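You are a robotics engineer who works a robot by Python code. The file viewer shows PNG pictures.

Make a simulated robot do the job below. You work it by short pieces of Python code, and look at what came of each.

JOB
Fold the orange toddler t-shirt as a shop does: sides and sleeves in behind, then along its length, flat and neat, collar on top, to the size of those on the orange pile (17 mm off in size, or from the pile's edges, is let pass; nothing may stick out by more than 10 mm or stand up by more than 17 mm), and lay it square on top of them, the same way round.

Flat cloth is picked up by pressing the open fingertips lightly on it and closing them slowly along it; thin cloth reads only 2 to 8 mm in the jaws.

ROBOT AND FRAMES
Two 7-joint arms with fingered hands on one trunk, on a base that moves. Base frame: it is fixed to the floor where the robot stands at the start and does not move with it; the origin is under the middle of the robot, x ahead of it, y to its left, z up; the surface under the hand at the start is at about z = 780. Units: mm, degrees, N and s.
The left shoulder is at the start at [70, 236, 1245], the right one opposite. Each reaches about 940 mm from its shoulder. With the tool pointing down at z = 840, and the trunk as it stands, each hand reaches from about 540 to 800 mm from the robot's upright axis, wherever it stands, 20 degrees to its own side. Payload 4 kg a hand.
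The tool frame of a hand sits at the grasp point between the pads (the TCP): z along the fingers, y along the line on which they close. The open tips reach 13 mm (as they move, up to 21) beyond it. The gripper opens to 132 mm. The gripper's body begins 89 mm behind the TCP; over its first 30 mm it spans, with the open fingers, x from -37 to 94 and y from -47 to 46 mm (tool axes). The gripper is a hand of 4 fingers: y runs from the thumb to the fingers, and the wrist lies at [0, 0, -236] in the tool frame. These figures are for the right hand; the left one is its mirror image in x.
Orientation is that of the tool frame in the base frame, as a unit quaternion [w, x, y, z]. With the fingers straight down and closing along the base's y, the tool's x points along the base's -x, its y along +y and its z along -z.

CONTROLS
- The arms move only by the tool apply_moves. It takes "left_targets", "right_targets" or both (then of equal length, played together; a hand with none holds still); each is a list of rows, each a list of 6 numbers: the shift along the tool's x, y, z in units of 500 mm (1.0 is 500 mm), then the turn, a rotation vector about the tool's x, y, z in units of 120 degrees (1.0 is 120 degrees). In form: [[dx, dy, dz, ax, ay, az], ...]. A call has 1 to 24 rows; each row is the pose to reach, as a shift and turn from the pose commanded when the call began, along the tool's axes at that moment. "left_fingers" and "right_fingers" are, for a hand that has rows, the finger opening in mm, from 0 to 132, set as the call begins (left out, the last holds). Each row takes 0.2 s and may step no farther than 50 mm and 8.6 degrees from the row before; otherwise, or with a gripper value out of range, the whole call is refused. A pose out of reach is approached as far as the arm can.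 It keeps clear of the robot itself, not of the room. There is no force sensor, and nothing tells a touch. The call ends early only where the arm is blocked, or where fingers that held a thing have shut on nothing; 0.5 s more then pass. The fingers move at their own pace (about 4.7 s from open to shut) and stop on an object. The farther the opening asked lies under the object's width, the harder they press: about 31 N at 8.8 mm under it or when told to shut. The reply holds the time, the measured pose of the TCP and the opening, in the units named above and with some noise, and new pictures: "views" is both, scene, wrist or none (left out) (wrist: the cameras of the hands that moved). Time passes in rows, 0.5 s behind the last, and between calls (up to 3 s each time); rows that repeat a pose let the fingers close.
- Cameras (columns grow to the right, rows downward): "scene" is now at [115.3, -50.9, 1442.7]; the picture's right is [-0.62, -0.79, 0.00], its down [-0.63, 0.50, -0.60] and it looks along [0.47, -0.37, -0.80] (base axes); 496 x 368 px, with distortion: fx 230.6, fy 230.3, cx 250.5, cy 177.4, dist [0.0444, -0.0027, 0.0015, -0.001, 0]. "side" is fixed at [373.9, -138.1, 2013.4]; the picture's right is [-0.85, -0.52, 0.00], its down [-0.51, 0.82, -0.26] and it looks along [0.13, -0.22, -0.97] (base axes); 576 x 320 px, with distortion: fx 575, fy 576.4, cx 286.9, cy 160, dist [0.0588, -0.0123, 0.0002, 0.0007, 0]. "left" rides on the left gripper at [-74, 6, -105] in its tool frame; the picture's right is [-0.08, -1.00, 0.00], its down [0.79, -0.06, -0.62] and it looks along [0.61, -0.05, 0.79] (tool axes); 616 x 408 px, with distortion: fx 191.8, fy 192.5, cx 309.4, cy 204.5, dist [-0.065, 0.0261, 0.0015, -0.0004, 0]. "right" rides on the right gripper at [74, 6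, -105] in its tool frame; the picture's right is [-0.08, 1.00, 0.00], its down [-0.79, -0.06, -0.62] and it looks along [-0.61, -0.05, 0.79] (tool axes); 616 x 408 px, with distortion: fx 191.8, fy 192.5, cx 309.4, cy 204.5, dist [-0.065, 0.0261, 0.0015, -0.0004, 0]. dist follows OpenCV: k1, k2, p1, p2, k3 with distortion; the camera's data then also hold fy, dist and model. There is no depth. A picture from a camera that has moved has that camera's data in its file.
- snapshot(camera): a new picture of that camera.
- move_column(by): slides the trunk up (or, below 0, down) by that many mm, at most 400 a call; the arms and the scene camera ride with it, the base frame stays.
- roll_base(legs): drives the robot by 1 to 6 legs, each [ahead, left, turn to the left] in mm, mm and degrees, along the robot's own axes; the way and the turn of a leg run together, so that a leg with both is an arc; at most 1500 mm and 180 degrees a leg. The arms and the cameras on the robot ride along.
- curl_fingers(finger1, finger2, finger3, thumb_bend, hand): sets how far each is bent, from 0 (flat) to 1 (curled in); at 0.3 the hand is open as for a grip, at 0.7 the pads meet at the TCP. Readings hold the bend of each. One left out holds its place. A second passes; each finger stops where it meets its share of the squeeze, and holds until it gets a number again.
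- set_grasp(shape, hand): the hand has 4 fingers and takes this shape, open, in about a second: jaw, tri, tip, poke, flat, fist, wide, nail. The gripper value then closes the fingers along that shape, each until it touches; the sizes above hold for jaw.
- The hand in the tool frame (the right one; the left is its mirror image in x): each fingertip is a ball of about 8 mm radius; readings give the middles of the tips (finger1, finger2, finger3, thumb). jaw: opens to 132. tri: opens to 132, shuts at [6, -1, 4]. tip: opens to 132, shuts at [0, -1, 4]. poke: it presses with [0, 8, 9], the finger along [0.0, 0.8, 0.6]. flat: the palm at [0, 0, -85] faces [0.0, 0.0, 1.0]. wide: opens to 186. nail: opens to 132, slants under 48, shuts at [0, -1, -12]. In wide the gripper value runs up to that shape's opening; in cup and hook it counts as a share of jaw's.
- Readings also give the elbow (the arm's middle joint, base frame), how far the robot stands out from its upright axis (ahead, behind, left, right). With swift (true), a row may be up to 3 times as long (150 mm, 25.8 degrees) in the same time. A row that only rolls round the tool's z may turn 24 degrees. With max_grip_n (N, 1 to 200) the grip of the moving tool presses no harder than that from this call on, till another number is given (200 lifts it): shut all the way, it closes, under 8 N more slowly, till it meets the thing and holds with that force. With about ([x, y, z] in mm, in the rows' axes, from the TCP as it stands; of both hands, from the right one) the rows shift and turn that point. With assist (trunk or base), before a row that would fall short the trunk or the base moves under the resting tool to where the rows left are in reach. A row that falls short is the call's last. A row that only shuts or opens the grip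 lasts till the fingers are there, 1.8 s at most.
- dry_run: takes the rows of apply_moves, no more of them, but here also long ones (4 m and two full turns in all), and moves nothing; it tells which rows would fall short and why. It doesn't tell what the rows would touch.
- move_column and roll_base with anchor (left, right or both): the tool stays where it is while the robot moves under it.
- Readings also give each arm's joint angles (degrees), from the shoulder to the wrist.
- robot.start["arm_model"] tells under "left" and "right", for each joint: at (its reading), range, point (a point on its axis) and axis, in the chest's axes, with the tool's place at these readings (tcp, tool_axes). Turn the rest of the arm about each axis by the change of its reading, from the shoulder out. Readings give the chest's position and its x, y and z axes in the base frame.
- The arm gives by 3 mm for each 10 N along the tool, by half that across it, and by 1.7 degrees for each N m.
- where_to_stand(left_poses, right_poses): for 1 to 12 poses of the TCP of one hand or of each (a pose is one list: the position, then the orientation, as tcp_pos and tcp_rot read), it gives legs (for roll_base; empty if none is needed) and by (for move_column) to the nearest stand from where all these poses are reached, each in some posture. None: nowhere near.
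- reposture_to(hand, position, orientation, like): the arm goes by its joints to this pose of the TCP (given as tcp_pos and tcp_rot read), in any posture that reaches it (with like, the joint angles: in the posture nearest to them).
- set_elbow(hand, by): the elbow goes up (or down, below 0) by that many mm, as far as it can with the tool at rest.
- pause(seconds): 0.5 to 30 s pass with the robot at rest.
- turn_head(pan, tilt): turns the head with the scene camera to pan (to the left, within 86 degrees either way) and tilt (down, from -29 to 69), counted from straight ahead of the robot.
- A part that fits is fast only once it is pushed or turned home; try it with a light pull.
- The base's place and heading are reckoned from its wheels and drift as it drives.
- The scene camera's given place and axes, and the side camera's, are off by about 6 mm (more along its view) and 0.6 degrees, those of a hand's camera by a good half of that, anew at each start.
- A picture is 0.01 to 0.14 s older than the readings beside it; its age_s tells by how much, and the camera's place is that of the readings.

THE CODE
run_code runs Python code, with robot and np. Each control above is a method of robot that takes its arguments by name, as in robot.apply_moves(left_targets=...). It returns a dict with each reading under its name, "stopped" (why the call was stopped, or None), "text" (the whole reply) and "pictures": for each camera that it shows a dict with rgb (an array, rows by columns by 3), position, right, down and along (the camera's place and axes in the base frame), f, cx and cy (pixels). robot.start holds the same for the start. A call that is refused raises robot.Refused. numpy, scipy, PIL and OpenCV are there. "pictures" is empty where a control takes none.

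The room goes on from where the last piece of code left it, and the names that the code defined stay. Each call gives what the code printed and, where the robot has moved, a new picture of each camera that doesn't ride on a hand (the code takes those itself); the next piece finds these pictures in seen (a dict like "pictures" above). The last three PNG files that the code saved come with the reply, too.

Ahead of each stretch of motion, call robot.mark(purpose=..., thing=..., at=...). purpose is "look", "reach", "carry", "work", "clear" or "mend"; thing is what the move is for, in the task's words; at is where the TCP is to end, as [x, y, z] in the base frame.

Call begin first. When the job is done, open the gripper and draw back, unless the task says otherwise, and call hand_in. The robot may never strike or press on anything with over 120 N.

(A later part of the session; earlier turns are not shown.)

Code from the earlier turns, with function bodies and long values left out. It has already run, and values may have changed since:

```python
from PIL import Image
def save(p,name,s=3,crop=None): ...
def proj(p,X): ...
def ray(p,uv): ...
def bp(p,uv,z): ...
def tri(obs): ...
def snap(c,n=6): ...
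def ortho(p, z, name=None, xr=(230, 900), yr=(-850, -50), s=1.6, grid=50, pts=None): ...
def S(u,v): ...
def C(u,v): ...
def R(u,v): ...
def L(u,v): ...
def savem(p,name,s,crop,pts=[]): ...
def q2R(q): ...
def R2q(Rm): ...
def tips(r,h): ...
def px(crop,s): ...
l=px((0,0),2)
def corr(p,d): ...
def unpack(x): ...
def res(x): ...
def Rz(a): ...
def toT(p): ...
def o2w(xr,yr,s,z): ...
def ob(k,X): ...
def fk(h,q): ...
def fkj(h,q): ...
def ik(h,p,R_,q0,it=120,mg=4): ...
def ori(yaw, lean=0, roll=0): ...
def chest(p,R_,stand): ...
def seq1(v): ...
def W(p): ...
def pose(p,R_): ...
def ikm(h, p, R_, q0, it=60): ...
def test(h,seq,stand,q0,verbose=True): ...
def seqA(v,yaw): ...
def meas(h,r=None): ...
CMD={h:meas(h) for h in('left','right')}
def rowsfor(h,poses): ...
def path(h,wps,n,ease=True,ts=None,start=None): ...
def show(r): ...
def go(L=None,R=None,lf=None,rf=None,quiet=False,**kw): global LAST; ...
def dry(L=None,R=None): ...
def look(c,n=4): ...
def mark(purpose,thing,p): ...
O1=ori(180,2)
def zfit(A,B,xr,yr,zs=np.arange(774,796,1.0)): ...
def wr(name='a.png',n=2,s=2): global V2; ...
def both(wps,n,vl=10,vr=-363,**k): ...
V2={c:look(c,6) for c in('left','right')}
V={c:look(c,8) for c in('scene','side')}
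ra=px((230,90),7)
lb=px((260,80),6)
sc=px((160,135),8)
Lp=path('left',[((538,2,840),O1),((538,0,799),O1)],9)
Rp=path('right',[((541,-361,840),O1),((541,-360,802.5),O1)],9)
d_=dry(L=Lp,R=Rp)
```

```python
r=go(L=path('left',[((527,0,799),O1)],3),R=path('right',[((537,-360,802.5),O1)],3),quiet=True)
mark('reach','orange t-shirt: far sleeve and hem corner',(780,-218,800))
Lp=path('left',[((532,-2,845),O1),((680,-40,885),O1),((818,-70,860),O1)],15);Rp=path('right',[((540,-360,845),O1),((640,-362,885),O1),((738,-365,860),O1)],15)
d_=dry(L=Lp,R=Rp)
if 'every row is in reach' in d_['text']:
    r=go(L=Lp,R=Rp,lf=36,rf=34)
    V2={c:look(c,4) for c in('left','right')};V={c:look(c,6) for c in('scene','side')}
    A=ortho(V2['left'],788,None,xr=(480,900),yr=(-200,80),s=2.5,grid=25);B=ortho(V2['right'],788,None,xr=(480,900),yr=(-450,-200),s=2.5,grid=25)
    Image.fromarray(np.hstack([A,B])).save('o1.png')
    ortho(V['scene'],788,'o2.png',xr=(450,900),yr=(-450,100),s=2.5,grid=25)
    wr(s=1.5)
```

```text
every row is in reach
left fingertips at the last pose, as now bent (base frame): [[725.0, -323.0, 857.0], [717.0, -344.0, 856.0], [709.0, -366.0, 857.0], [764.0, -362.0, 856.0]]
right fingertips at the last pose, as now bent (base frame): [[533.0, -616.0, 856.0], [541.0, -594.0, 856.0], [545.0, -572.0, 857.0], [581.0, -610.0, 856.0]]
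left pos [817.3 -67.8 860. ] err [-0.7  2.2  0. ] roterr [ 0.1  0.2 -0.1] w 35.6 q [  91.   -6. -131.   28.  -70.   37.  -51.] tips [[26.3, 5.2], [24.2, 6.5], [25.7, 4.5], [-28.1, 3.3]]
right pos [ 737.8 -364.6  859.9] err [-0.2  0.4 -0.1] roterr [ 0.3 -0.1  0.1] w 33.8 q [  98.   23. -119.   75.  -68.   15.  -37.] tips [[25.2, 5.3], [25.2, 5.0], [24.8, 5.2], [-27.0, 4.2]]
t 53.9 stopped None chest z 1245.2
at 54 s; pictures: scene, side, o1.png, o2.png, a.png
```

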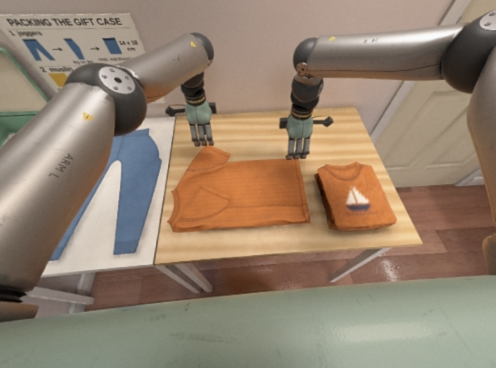

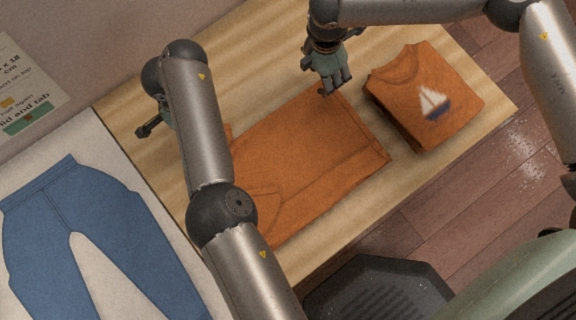

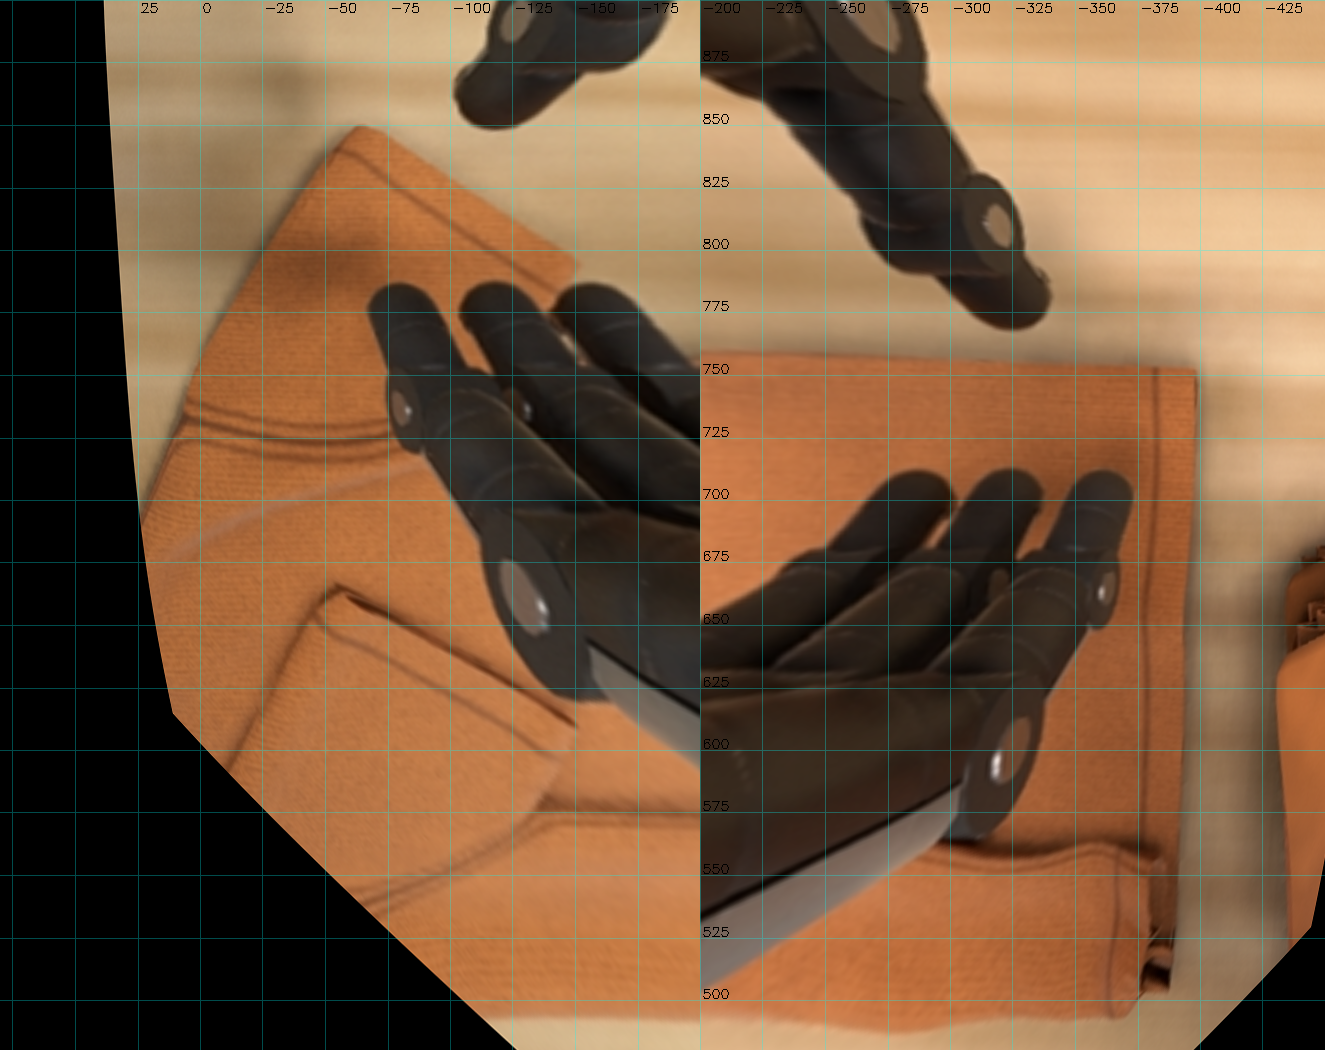

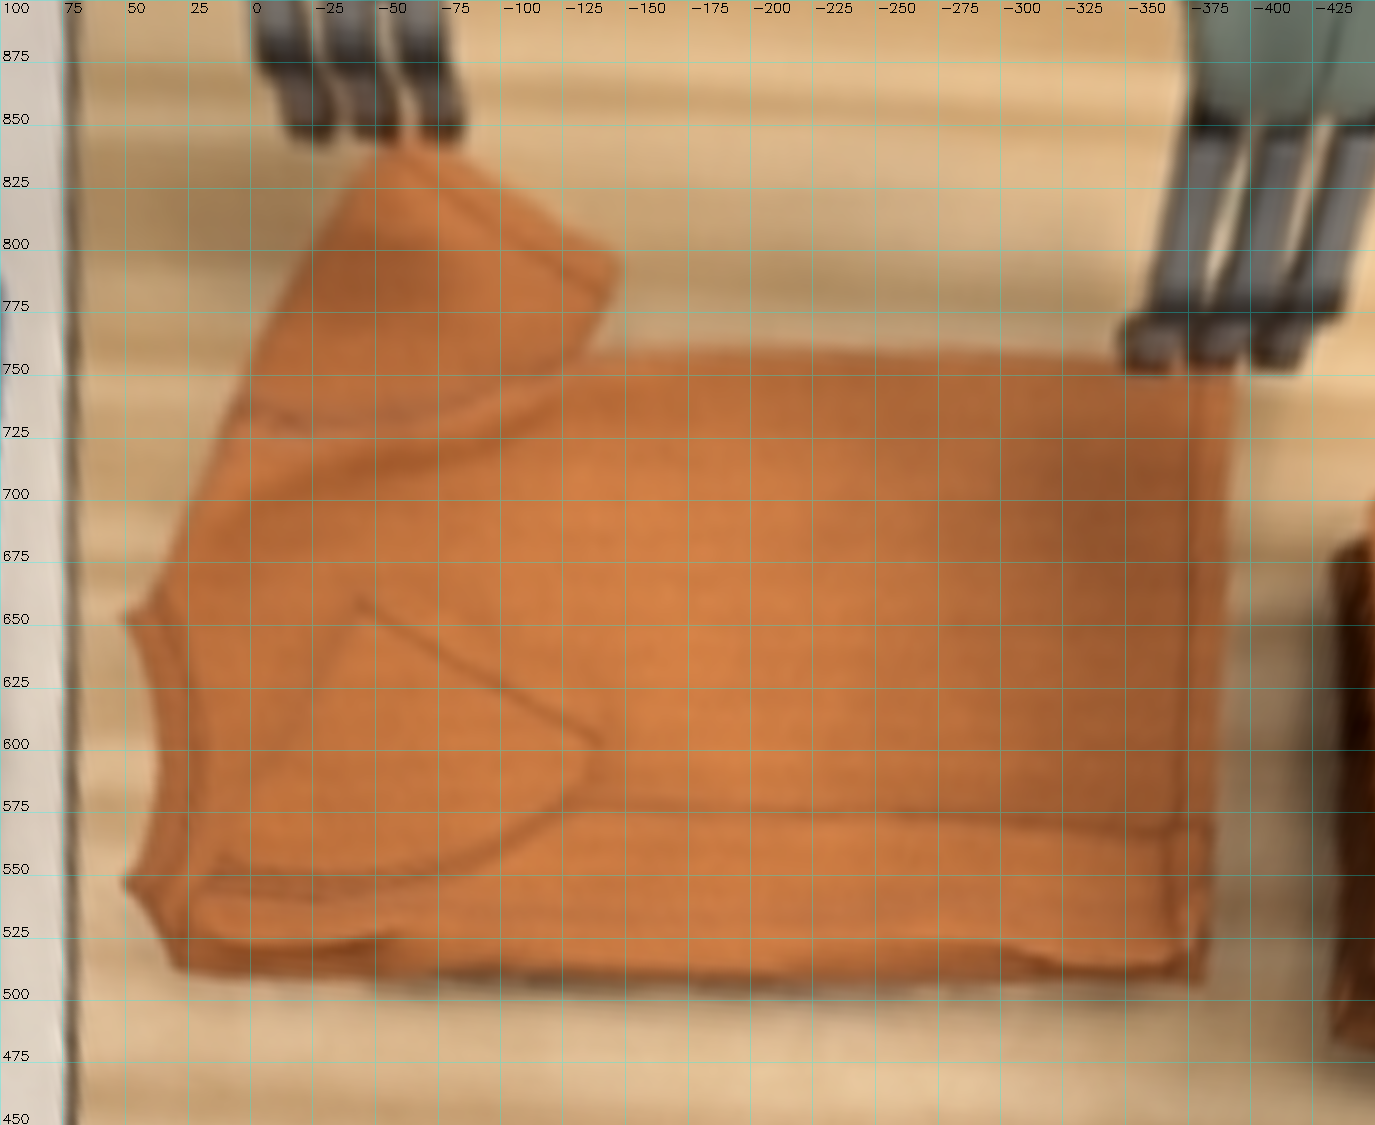

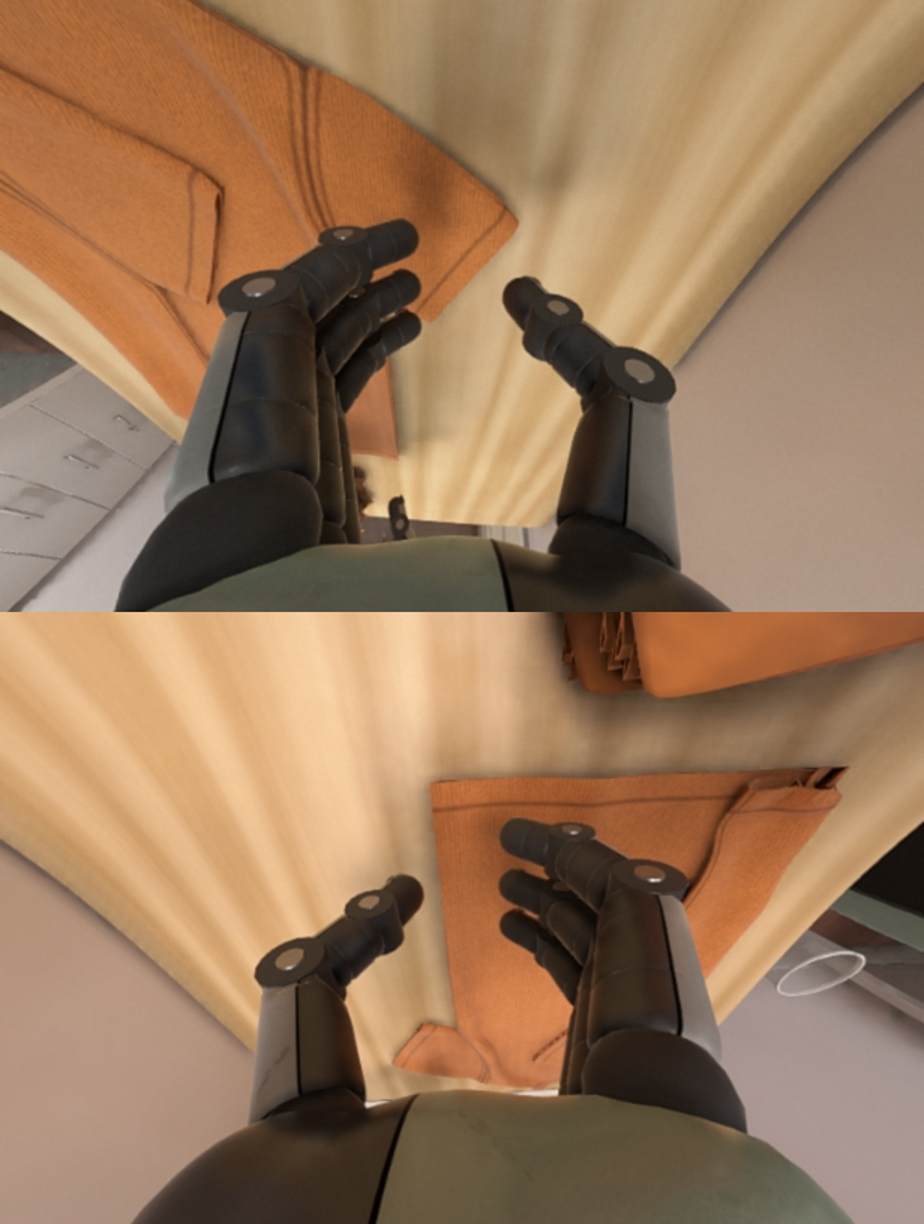

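```python
O3=ori(180,3)
Lp=path('left',[((816,-70,794),O3)],7);Rp=path('right',[((735,-366,796.5),O3)],7)
d_=dry(L=Lp,R=Rp)
if 'every row is in reach' in d_['text']:
    r=go(L=Lp,R=Rp)
    wr('a.png',s=1.5)
```

```text
every row is in reach
left fingertips at the last pose, as now bent (base frame): [[722.0, -322.0, 791.0], [715.0, -344.0, 790.0], [706.0, -365.0, 791.0], [764.0, -362.0, 790.0]]
right fingertips at the last pose, as now bent (base frame): [[526.0, -615.0, 793.0], [535.0, -593.0, 793.0], [543.0, -572.0, 793.0], [582.0, -611.0, 791.0]]
left pos [815.3 -68.7 798.8] err [-0.7  1.3  4.8] roterr [ 0.  -0.4 -0. ] w 35.8 q [  85.   -9. -145.   24.  -56.   46.  -41.] tips [[26.3, 5.2], [24.2, 6.5], [25.7, 4.5], [-27.2, 3.4]]
right pos [ 735.2 -366.4  798.9] err [ 0.2 -0.4  2.4] roterr [-0.1 -0.3 -0. ] w 34.2 q [  91.   20. -121.   69.  -64.   13.  -39.] tips [[25.2, 5.3], [25.2, 5.0], [24.8, 5.2], [-25.1, 3.5]]
t 55.7 stopped None chest z 1245.4
at 56 s; pictures: scene, side, a.png
```

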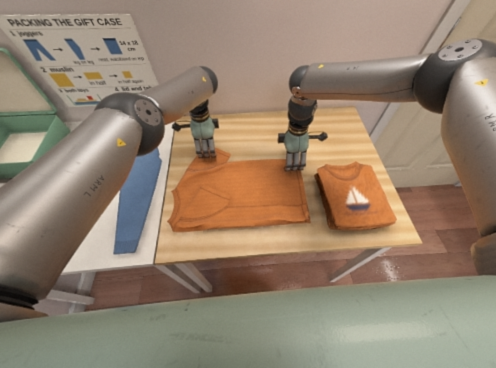

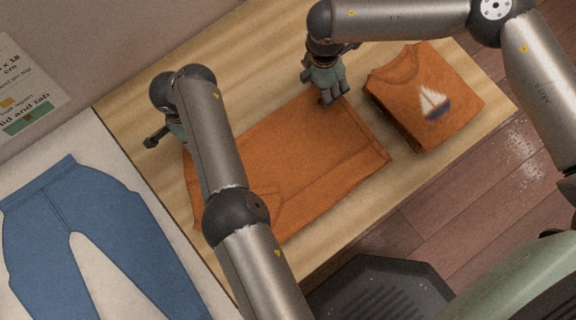

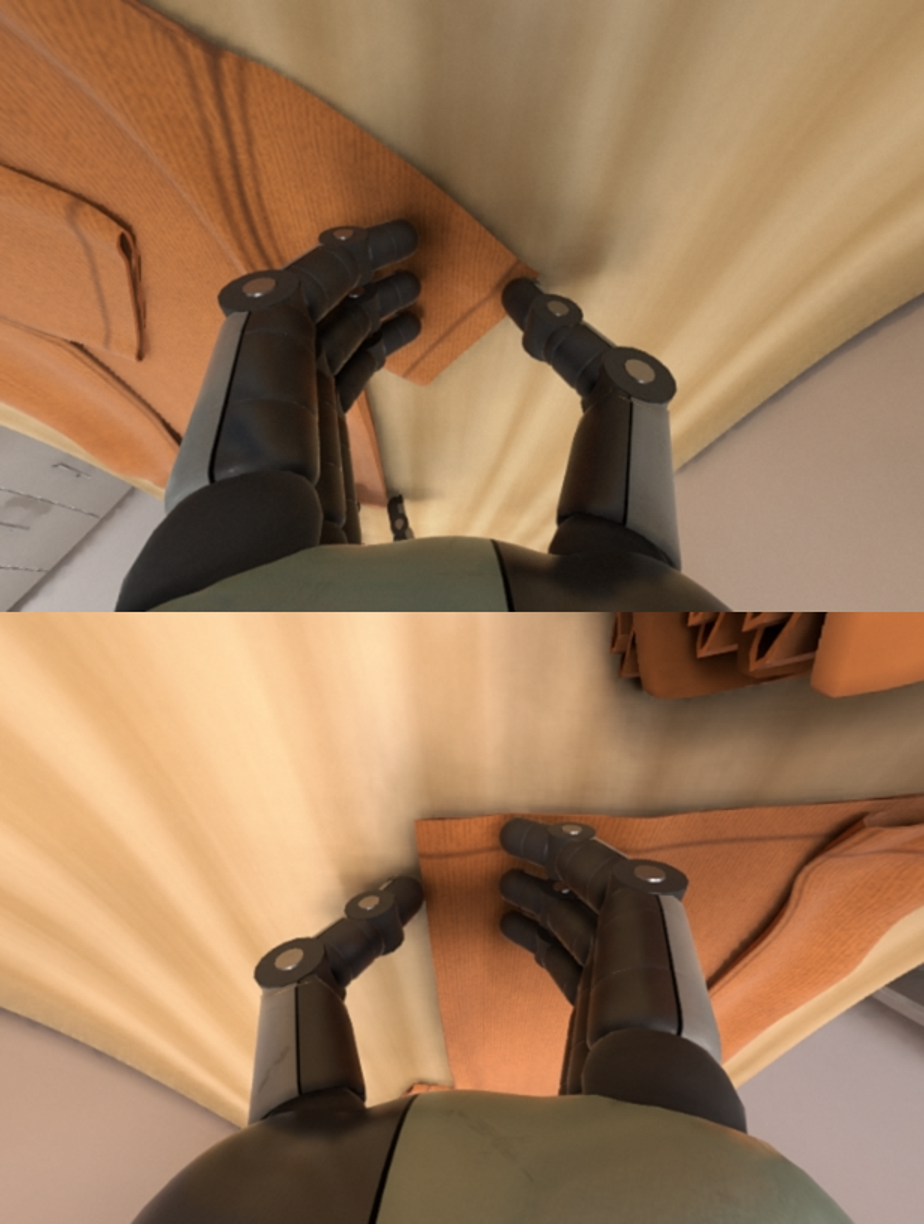

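```python
r=go(L=[((816,-70,795.7),ori(180,2.5))]*8,R=[((735,-366,796.5),ori(180,2.5))]*8,lf=0,rf=0,max_grip_n=20)
wr('a.png',s=2)
```

```text
left pos [815.4 -68.3 799. ] err [-0.6  1.7  3.3] roterr [ 0. -0. -0.] w 0.0 q [  85.   -9. -145.   25.  -57.   46.  -41.] tips [[-1.1, 3.0], [6.0, 5.8], [-1.7, 2.7], [-10.8, 3.2]]
right pos [ 734.9 -365.5  800.3] err [-0.1  0.5  3.8] roterr [0.  0.1 0.1] w 0.0 q [  91.   20. -120.   69.  -64.   13.  -39.] tips [[5.6, 6.4], [6.9, 5.4], [2.4, 5.8], [-12.3, 5.1]]
t 57.7 stopped None chest z 1245.2
at 58 s; pictures: scene, side, a.png
```

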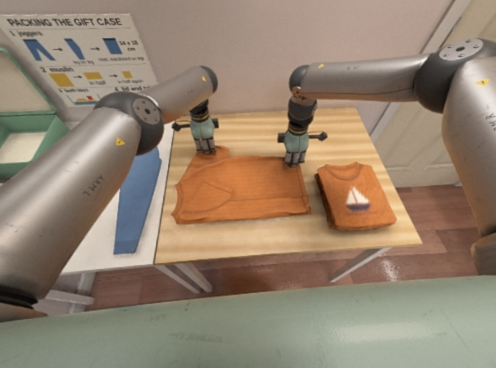

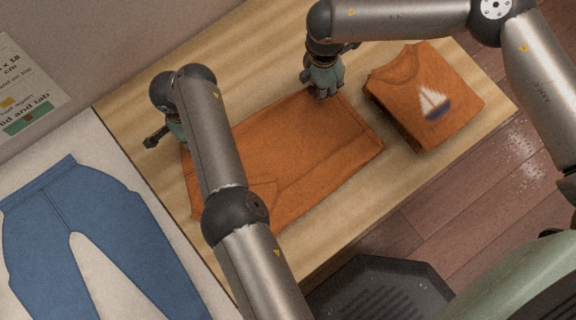

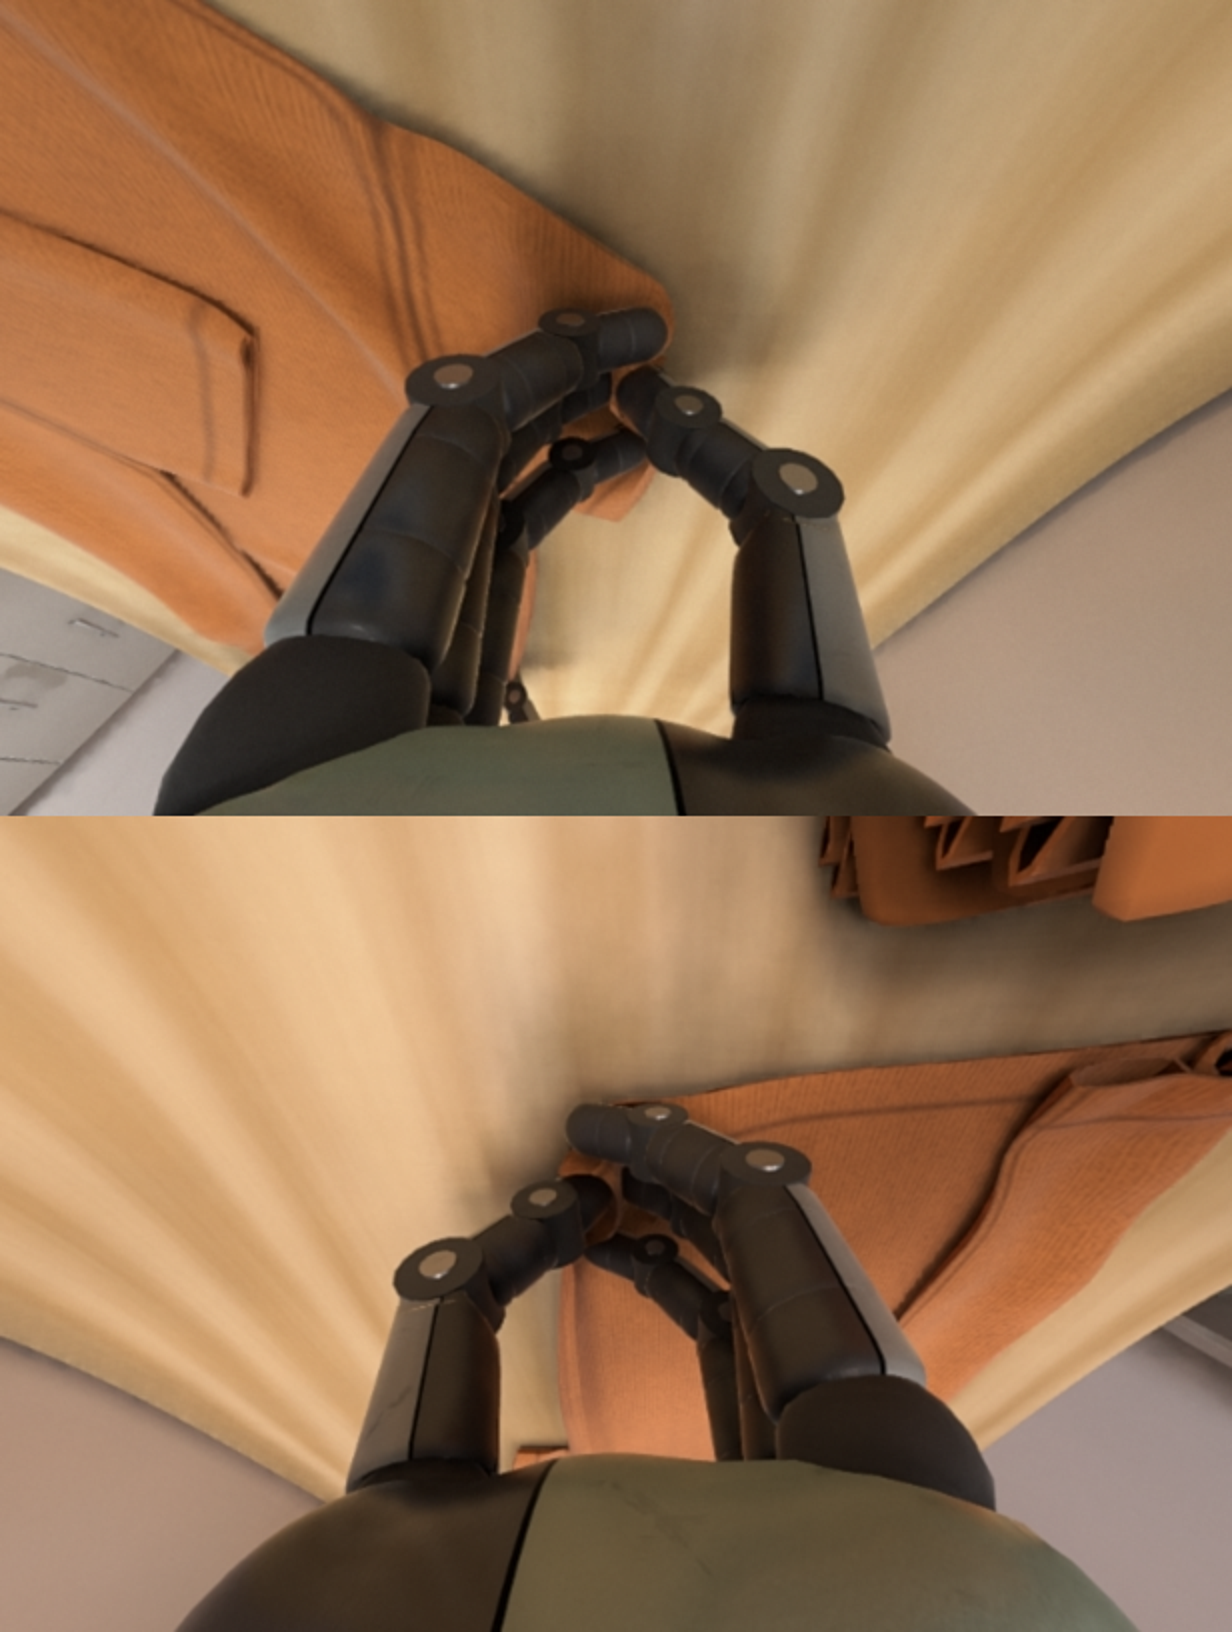

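```python
def top(z=790,xr=(450,900),yr=(-450,100),s=2.5):
    global V
    V={c:look(c,6) for c in('scene','side')}
    ortho(V['scene'],z,'o2.png',xr=xr,yr=yr,s=s,grid=25);ortho(V['side'],z,'o1.png',xr=xr,yr=yr,s=s,grid=25)
top()
```

```text
at 58 s; pictures: o2.png, o1.png
```

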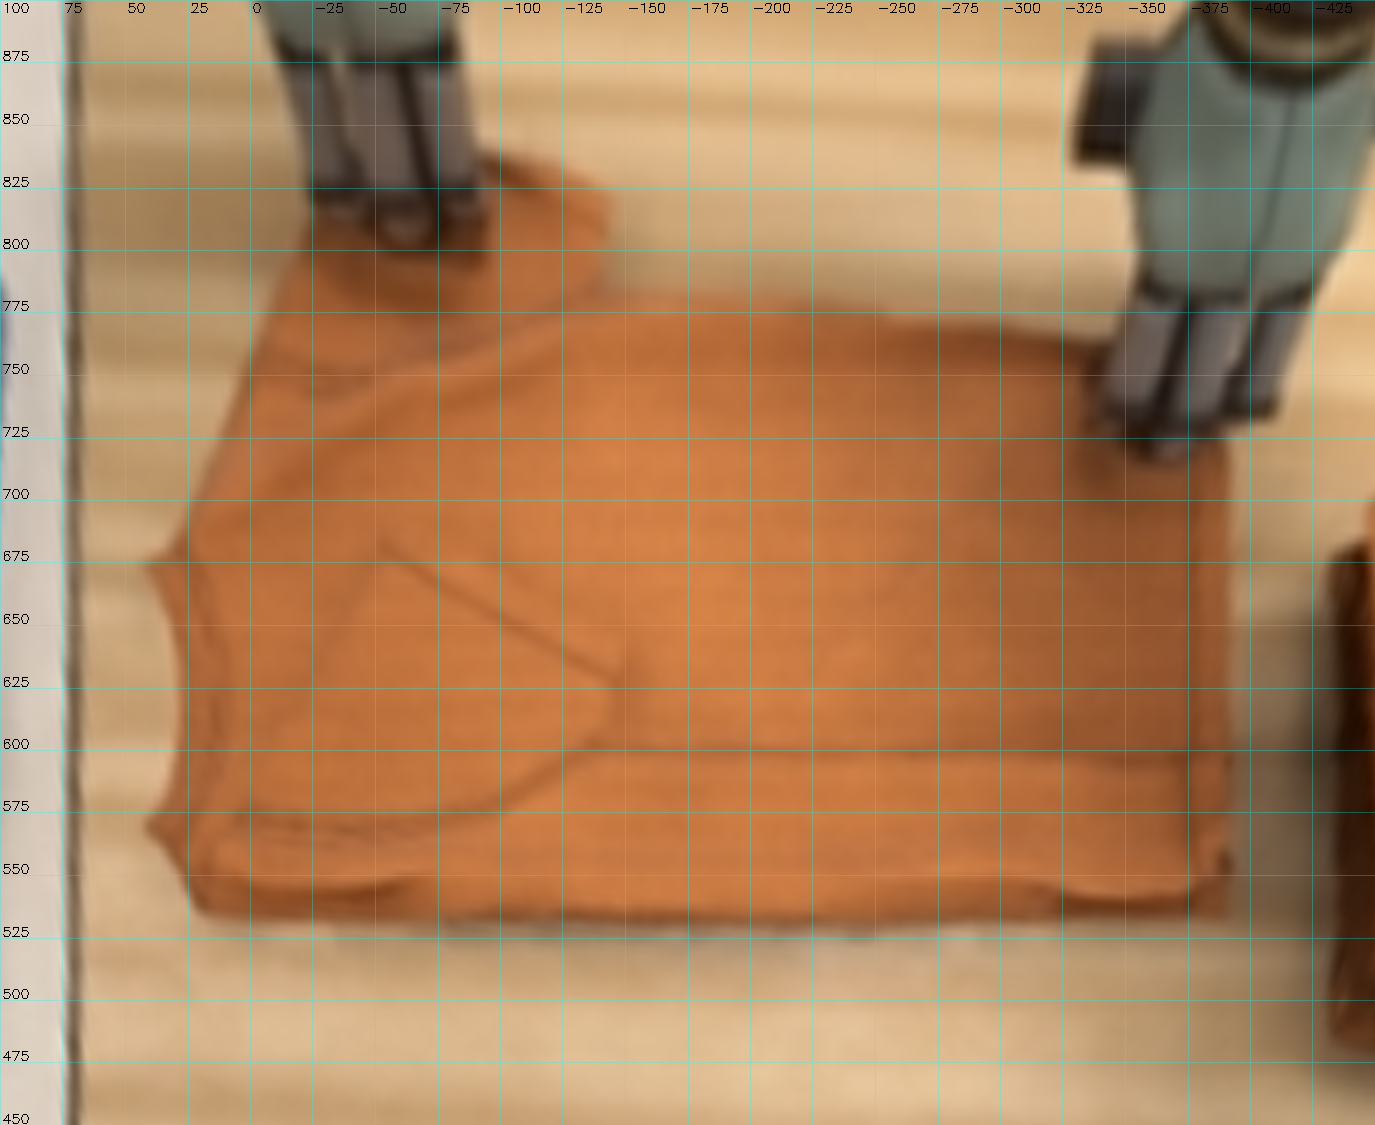

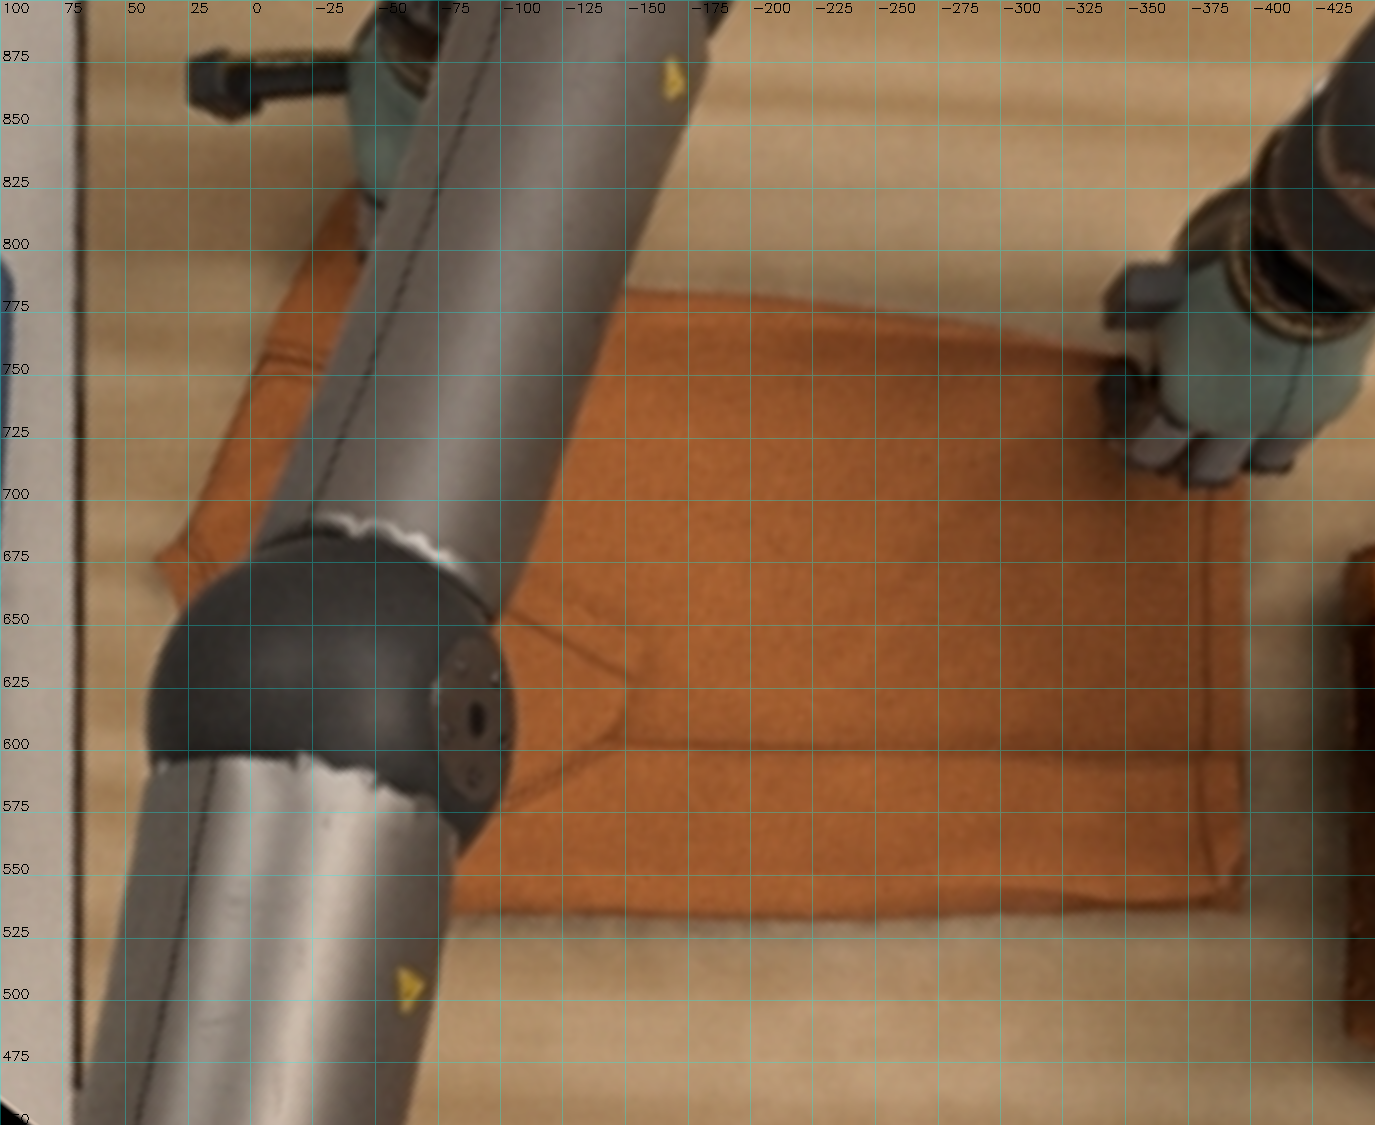

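```python
mark('work','orange t-shirt: fold the second side and sleeve in',(645,-218,813))
ts=np.array([0,0.2,0.5,0.8,1])
Lp=path('left',[((795,-70,840),ori(180,-3)),((712,-70,885),ori(180,-15)),((632,-70,848),ori(180,-26)),((602,-70,815),ori(180,-30))],18,ts=ts)
Rp=path('right',[((730,-366,812),ori(180,-3)),((712,-366,824),ori(180,-15)),((696,-366,819),ori(180,-26)),((688,-366,813),ori(180,-30))],18,ts=ts)
d_=dry(L=Lp,R=Rp)
if 'every row is in reach' in d_['text']:
    r=go(L=Lp,R=Rp)
    top();wr('a.png',s=2)
```

```text
every row is in reach
left fingertips at the last pose, as now bent (base frame): [[551.0, -257.0, 819.0], [535.0, -276.0, 806.0], [536.0, -300.0, 817.0], [548.0, -280.0, 818.0]]
right fingertips at the last pose, as now bent (base frame): [[511.0, -609.0, 814.0], [511.0, -584.0, 804.0], [528.0, -566.0, 815.0], [524.0, -589.0, 814.0]]
left pos [601.8 -68.9 815.3] err [-0.2  1.1  0.3] roterr [ 0.1  0.1 -0. ] w 0.0 q [  91.   24. -123.  122.  -64.  -46.    5.] tips [[-7.2, -0.3], [10.4, 8.1], [-7.8, 0.5], [-4.6, 0.3]]
right pos [ 687.4 -365.9  812.8] err [-0.6  0.1 -0.2] roterr [ 0.   0.2 -0.2] w 0.0 q [  93.   38. -124.  112.  -48.  -38.  -23.] tips [[-6.6, 0.1], [13.7, 8.6], [-7.7, 0.9], [-2.6, 1.0]]
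t 63.1 stopped None chest z 1244.8
at 63 s; pictures: scene, side, o2.png, o1.png, a.png
```

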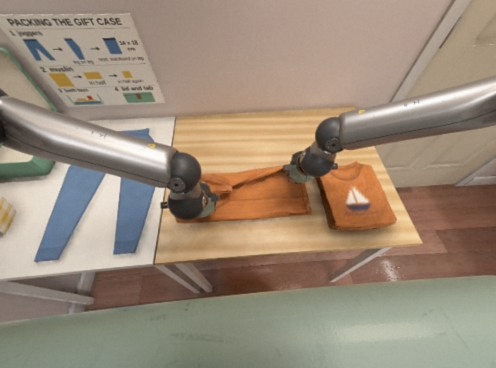

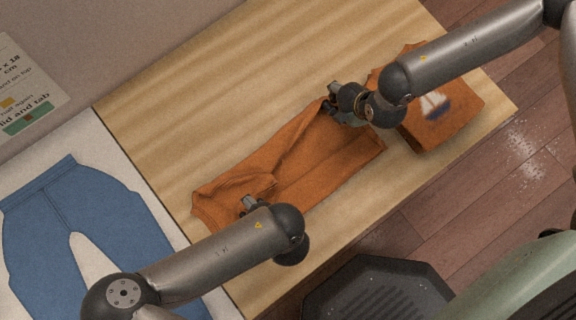

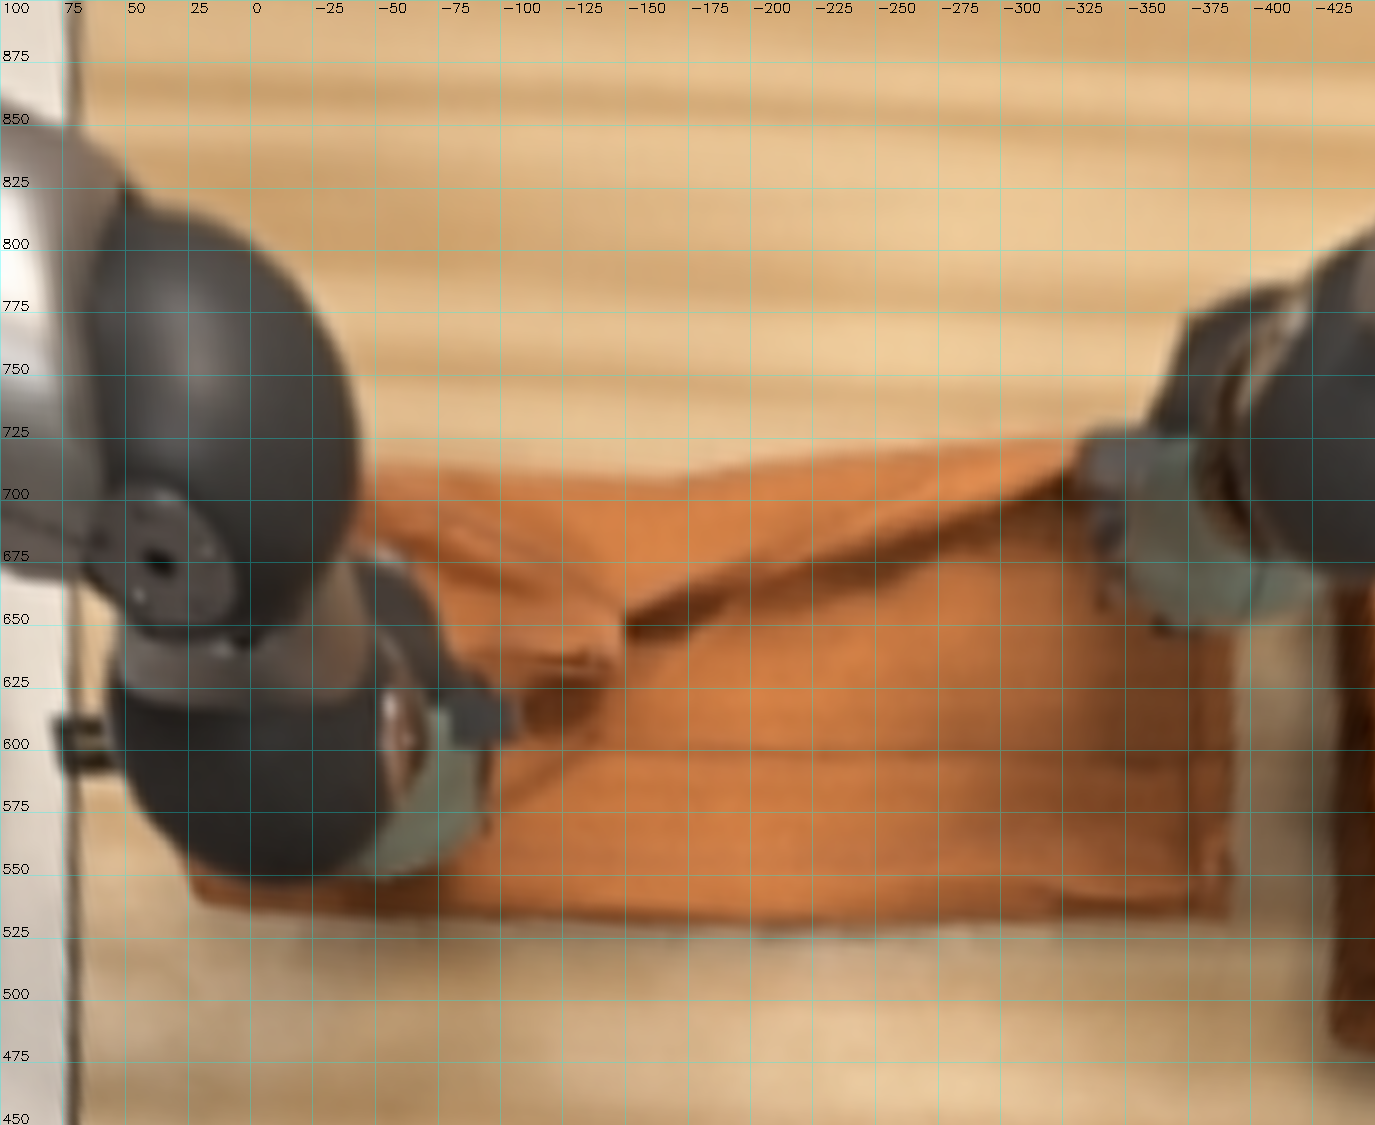

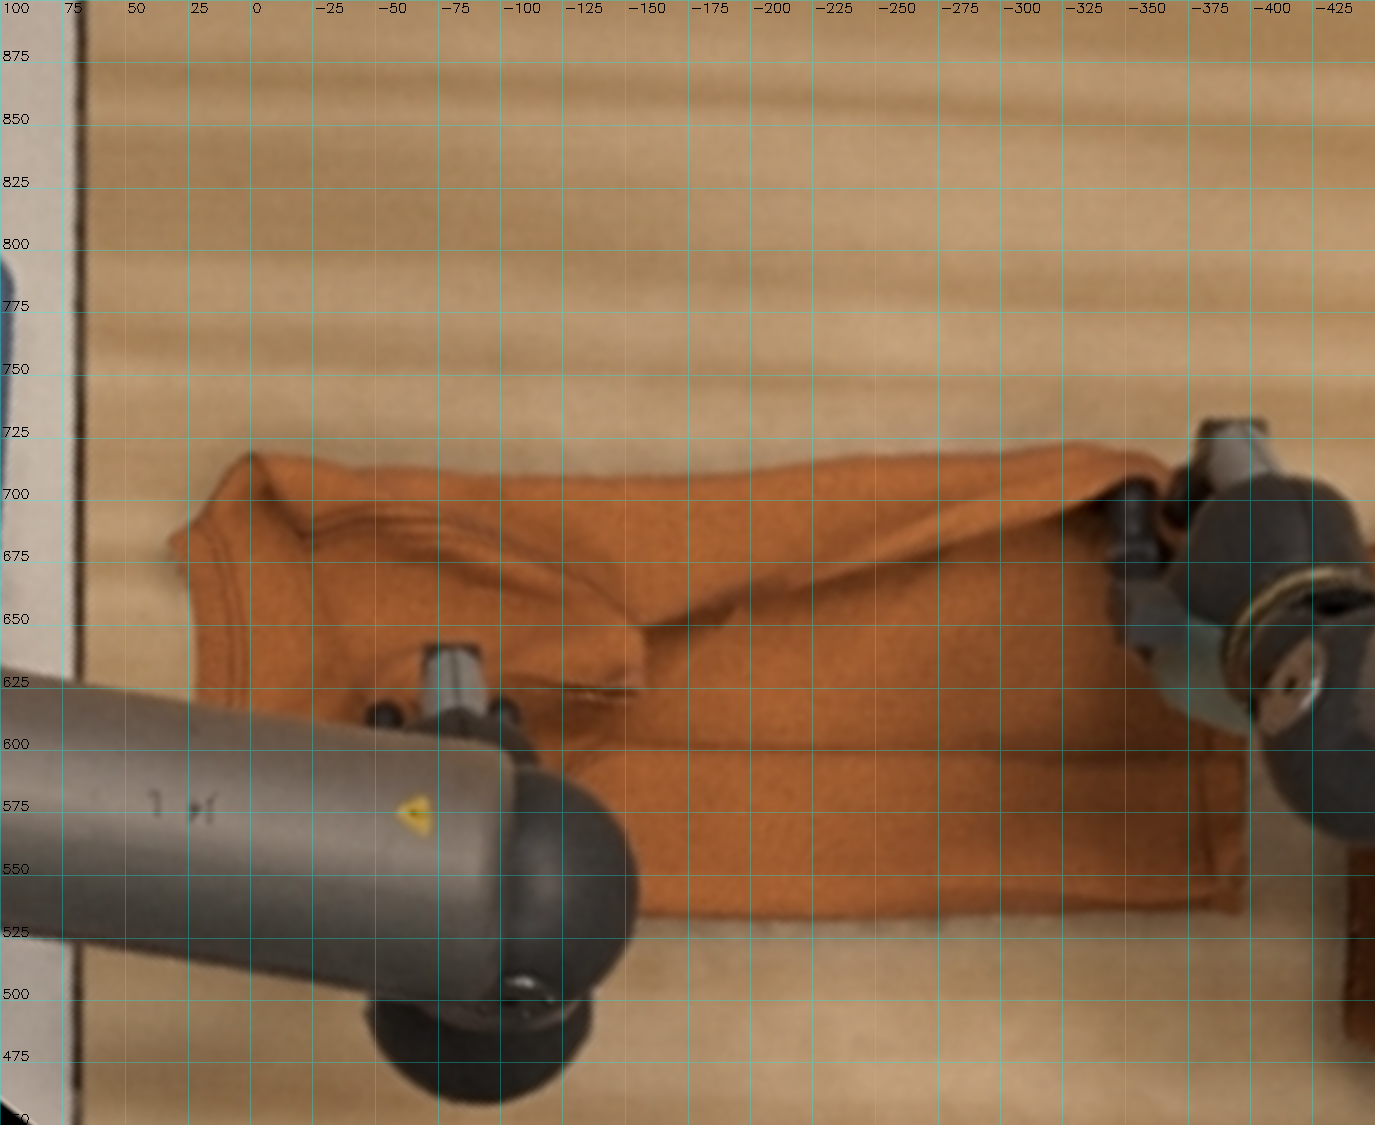

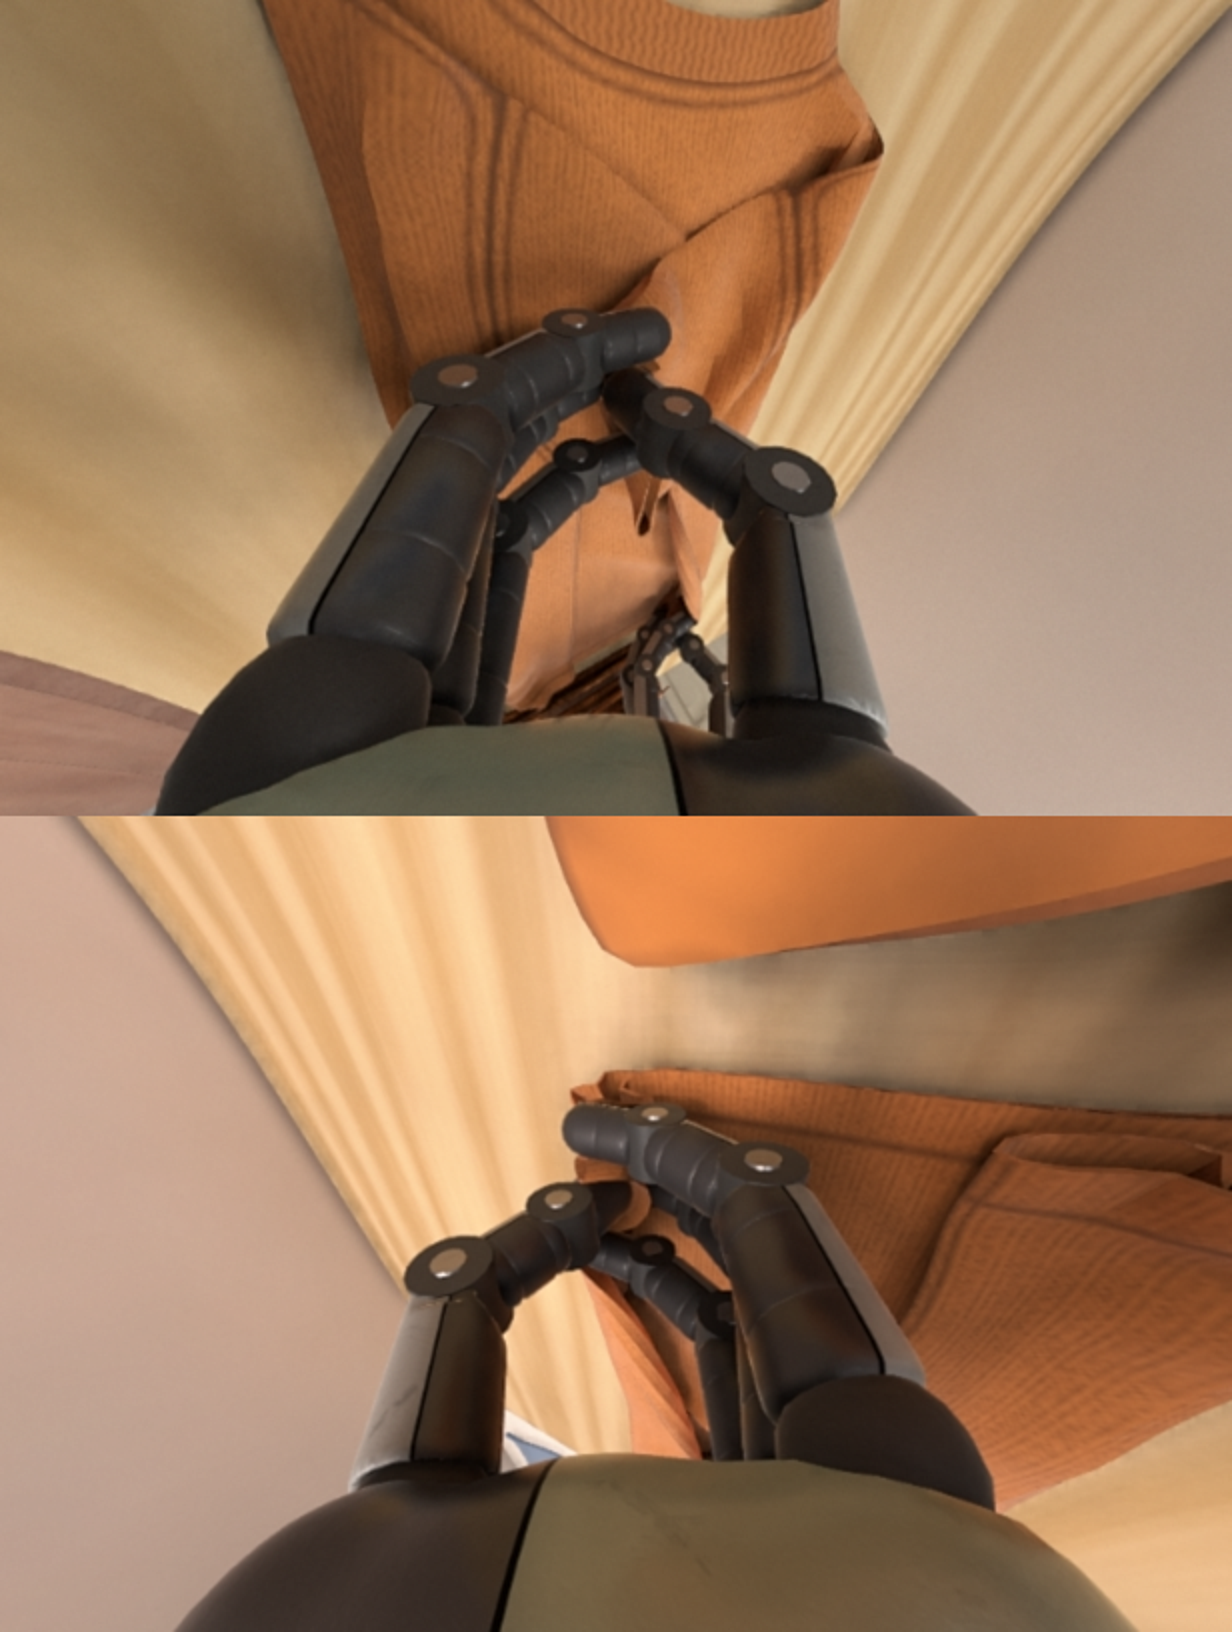

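```python
r=go(L=path('left',[((592,-68,814),ori(180,-30))],4),R=path('right',[((670,-367,812),ori(180,-30))],4))
top();wr('a.png',s=2)
```

```text
left pos [591.2 -66.5 815.1] err [-0.8  1.5  1.1] roterr [ 0.1  0.  -0. ] w 0.0 q [  91.   23. -124.  124.  -65.  -47.    8.] tips [[-7.2, -0.3], [10.4, 8.1], [-7.8, 0.5], [-4.6, 0.3]]
right pos [ 669.3 -367.2  811.9] err [-0.7 -0.2 -0.1] roterr [ 0.   0.2 -0.2] w 0.0 q [  93.   39. -125.  115.  -48.  -40.  -22.] tips [[-6.6, 0.1], [13.7, 8.6], [-7.7, 0.9], [-2.6, 1.0]]
t 64.5 stopped None chest z 1244.9
at 65 s; pictures: scene, side, o2.png, o1.png, a.png
```

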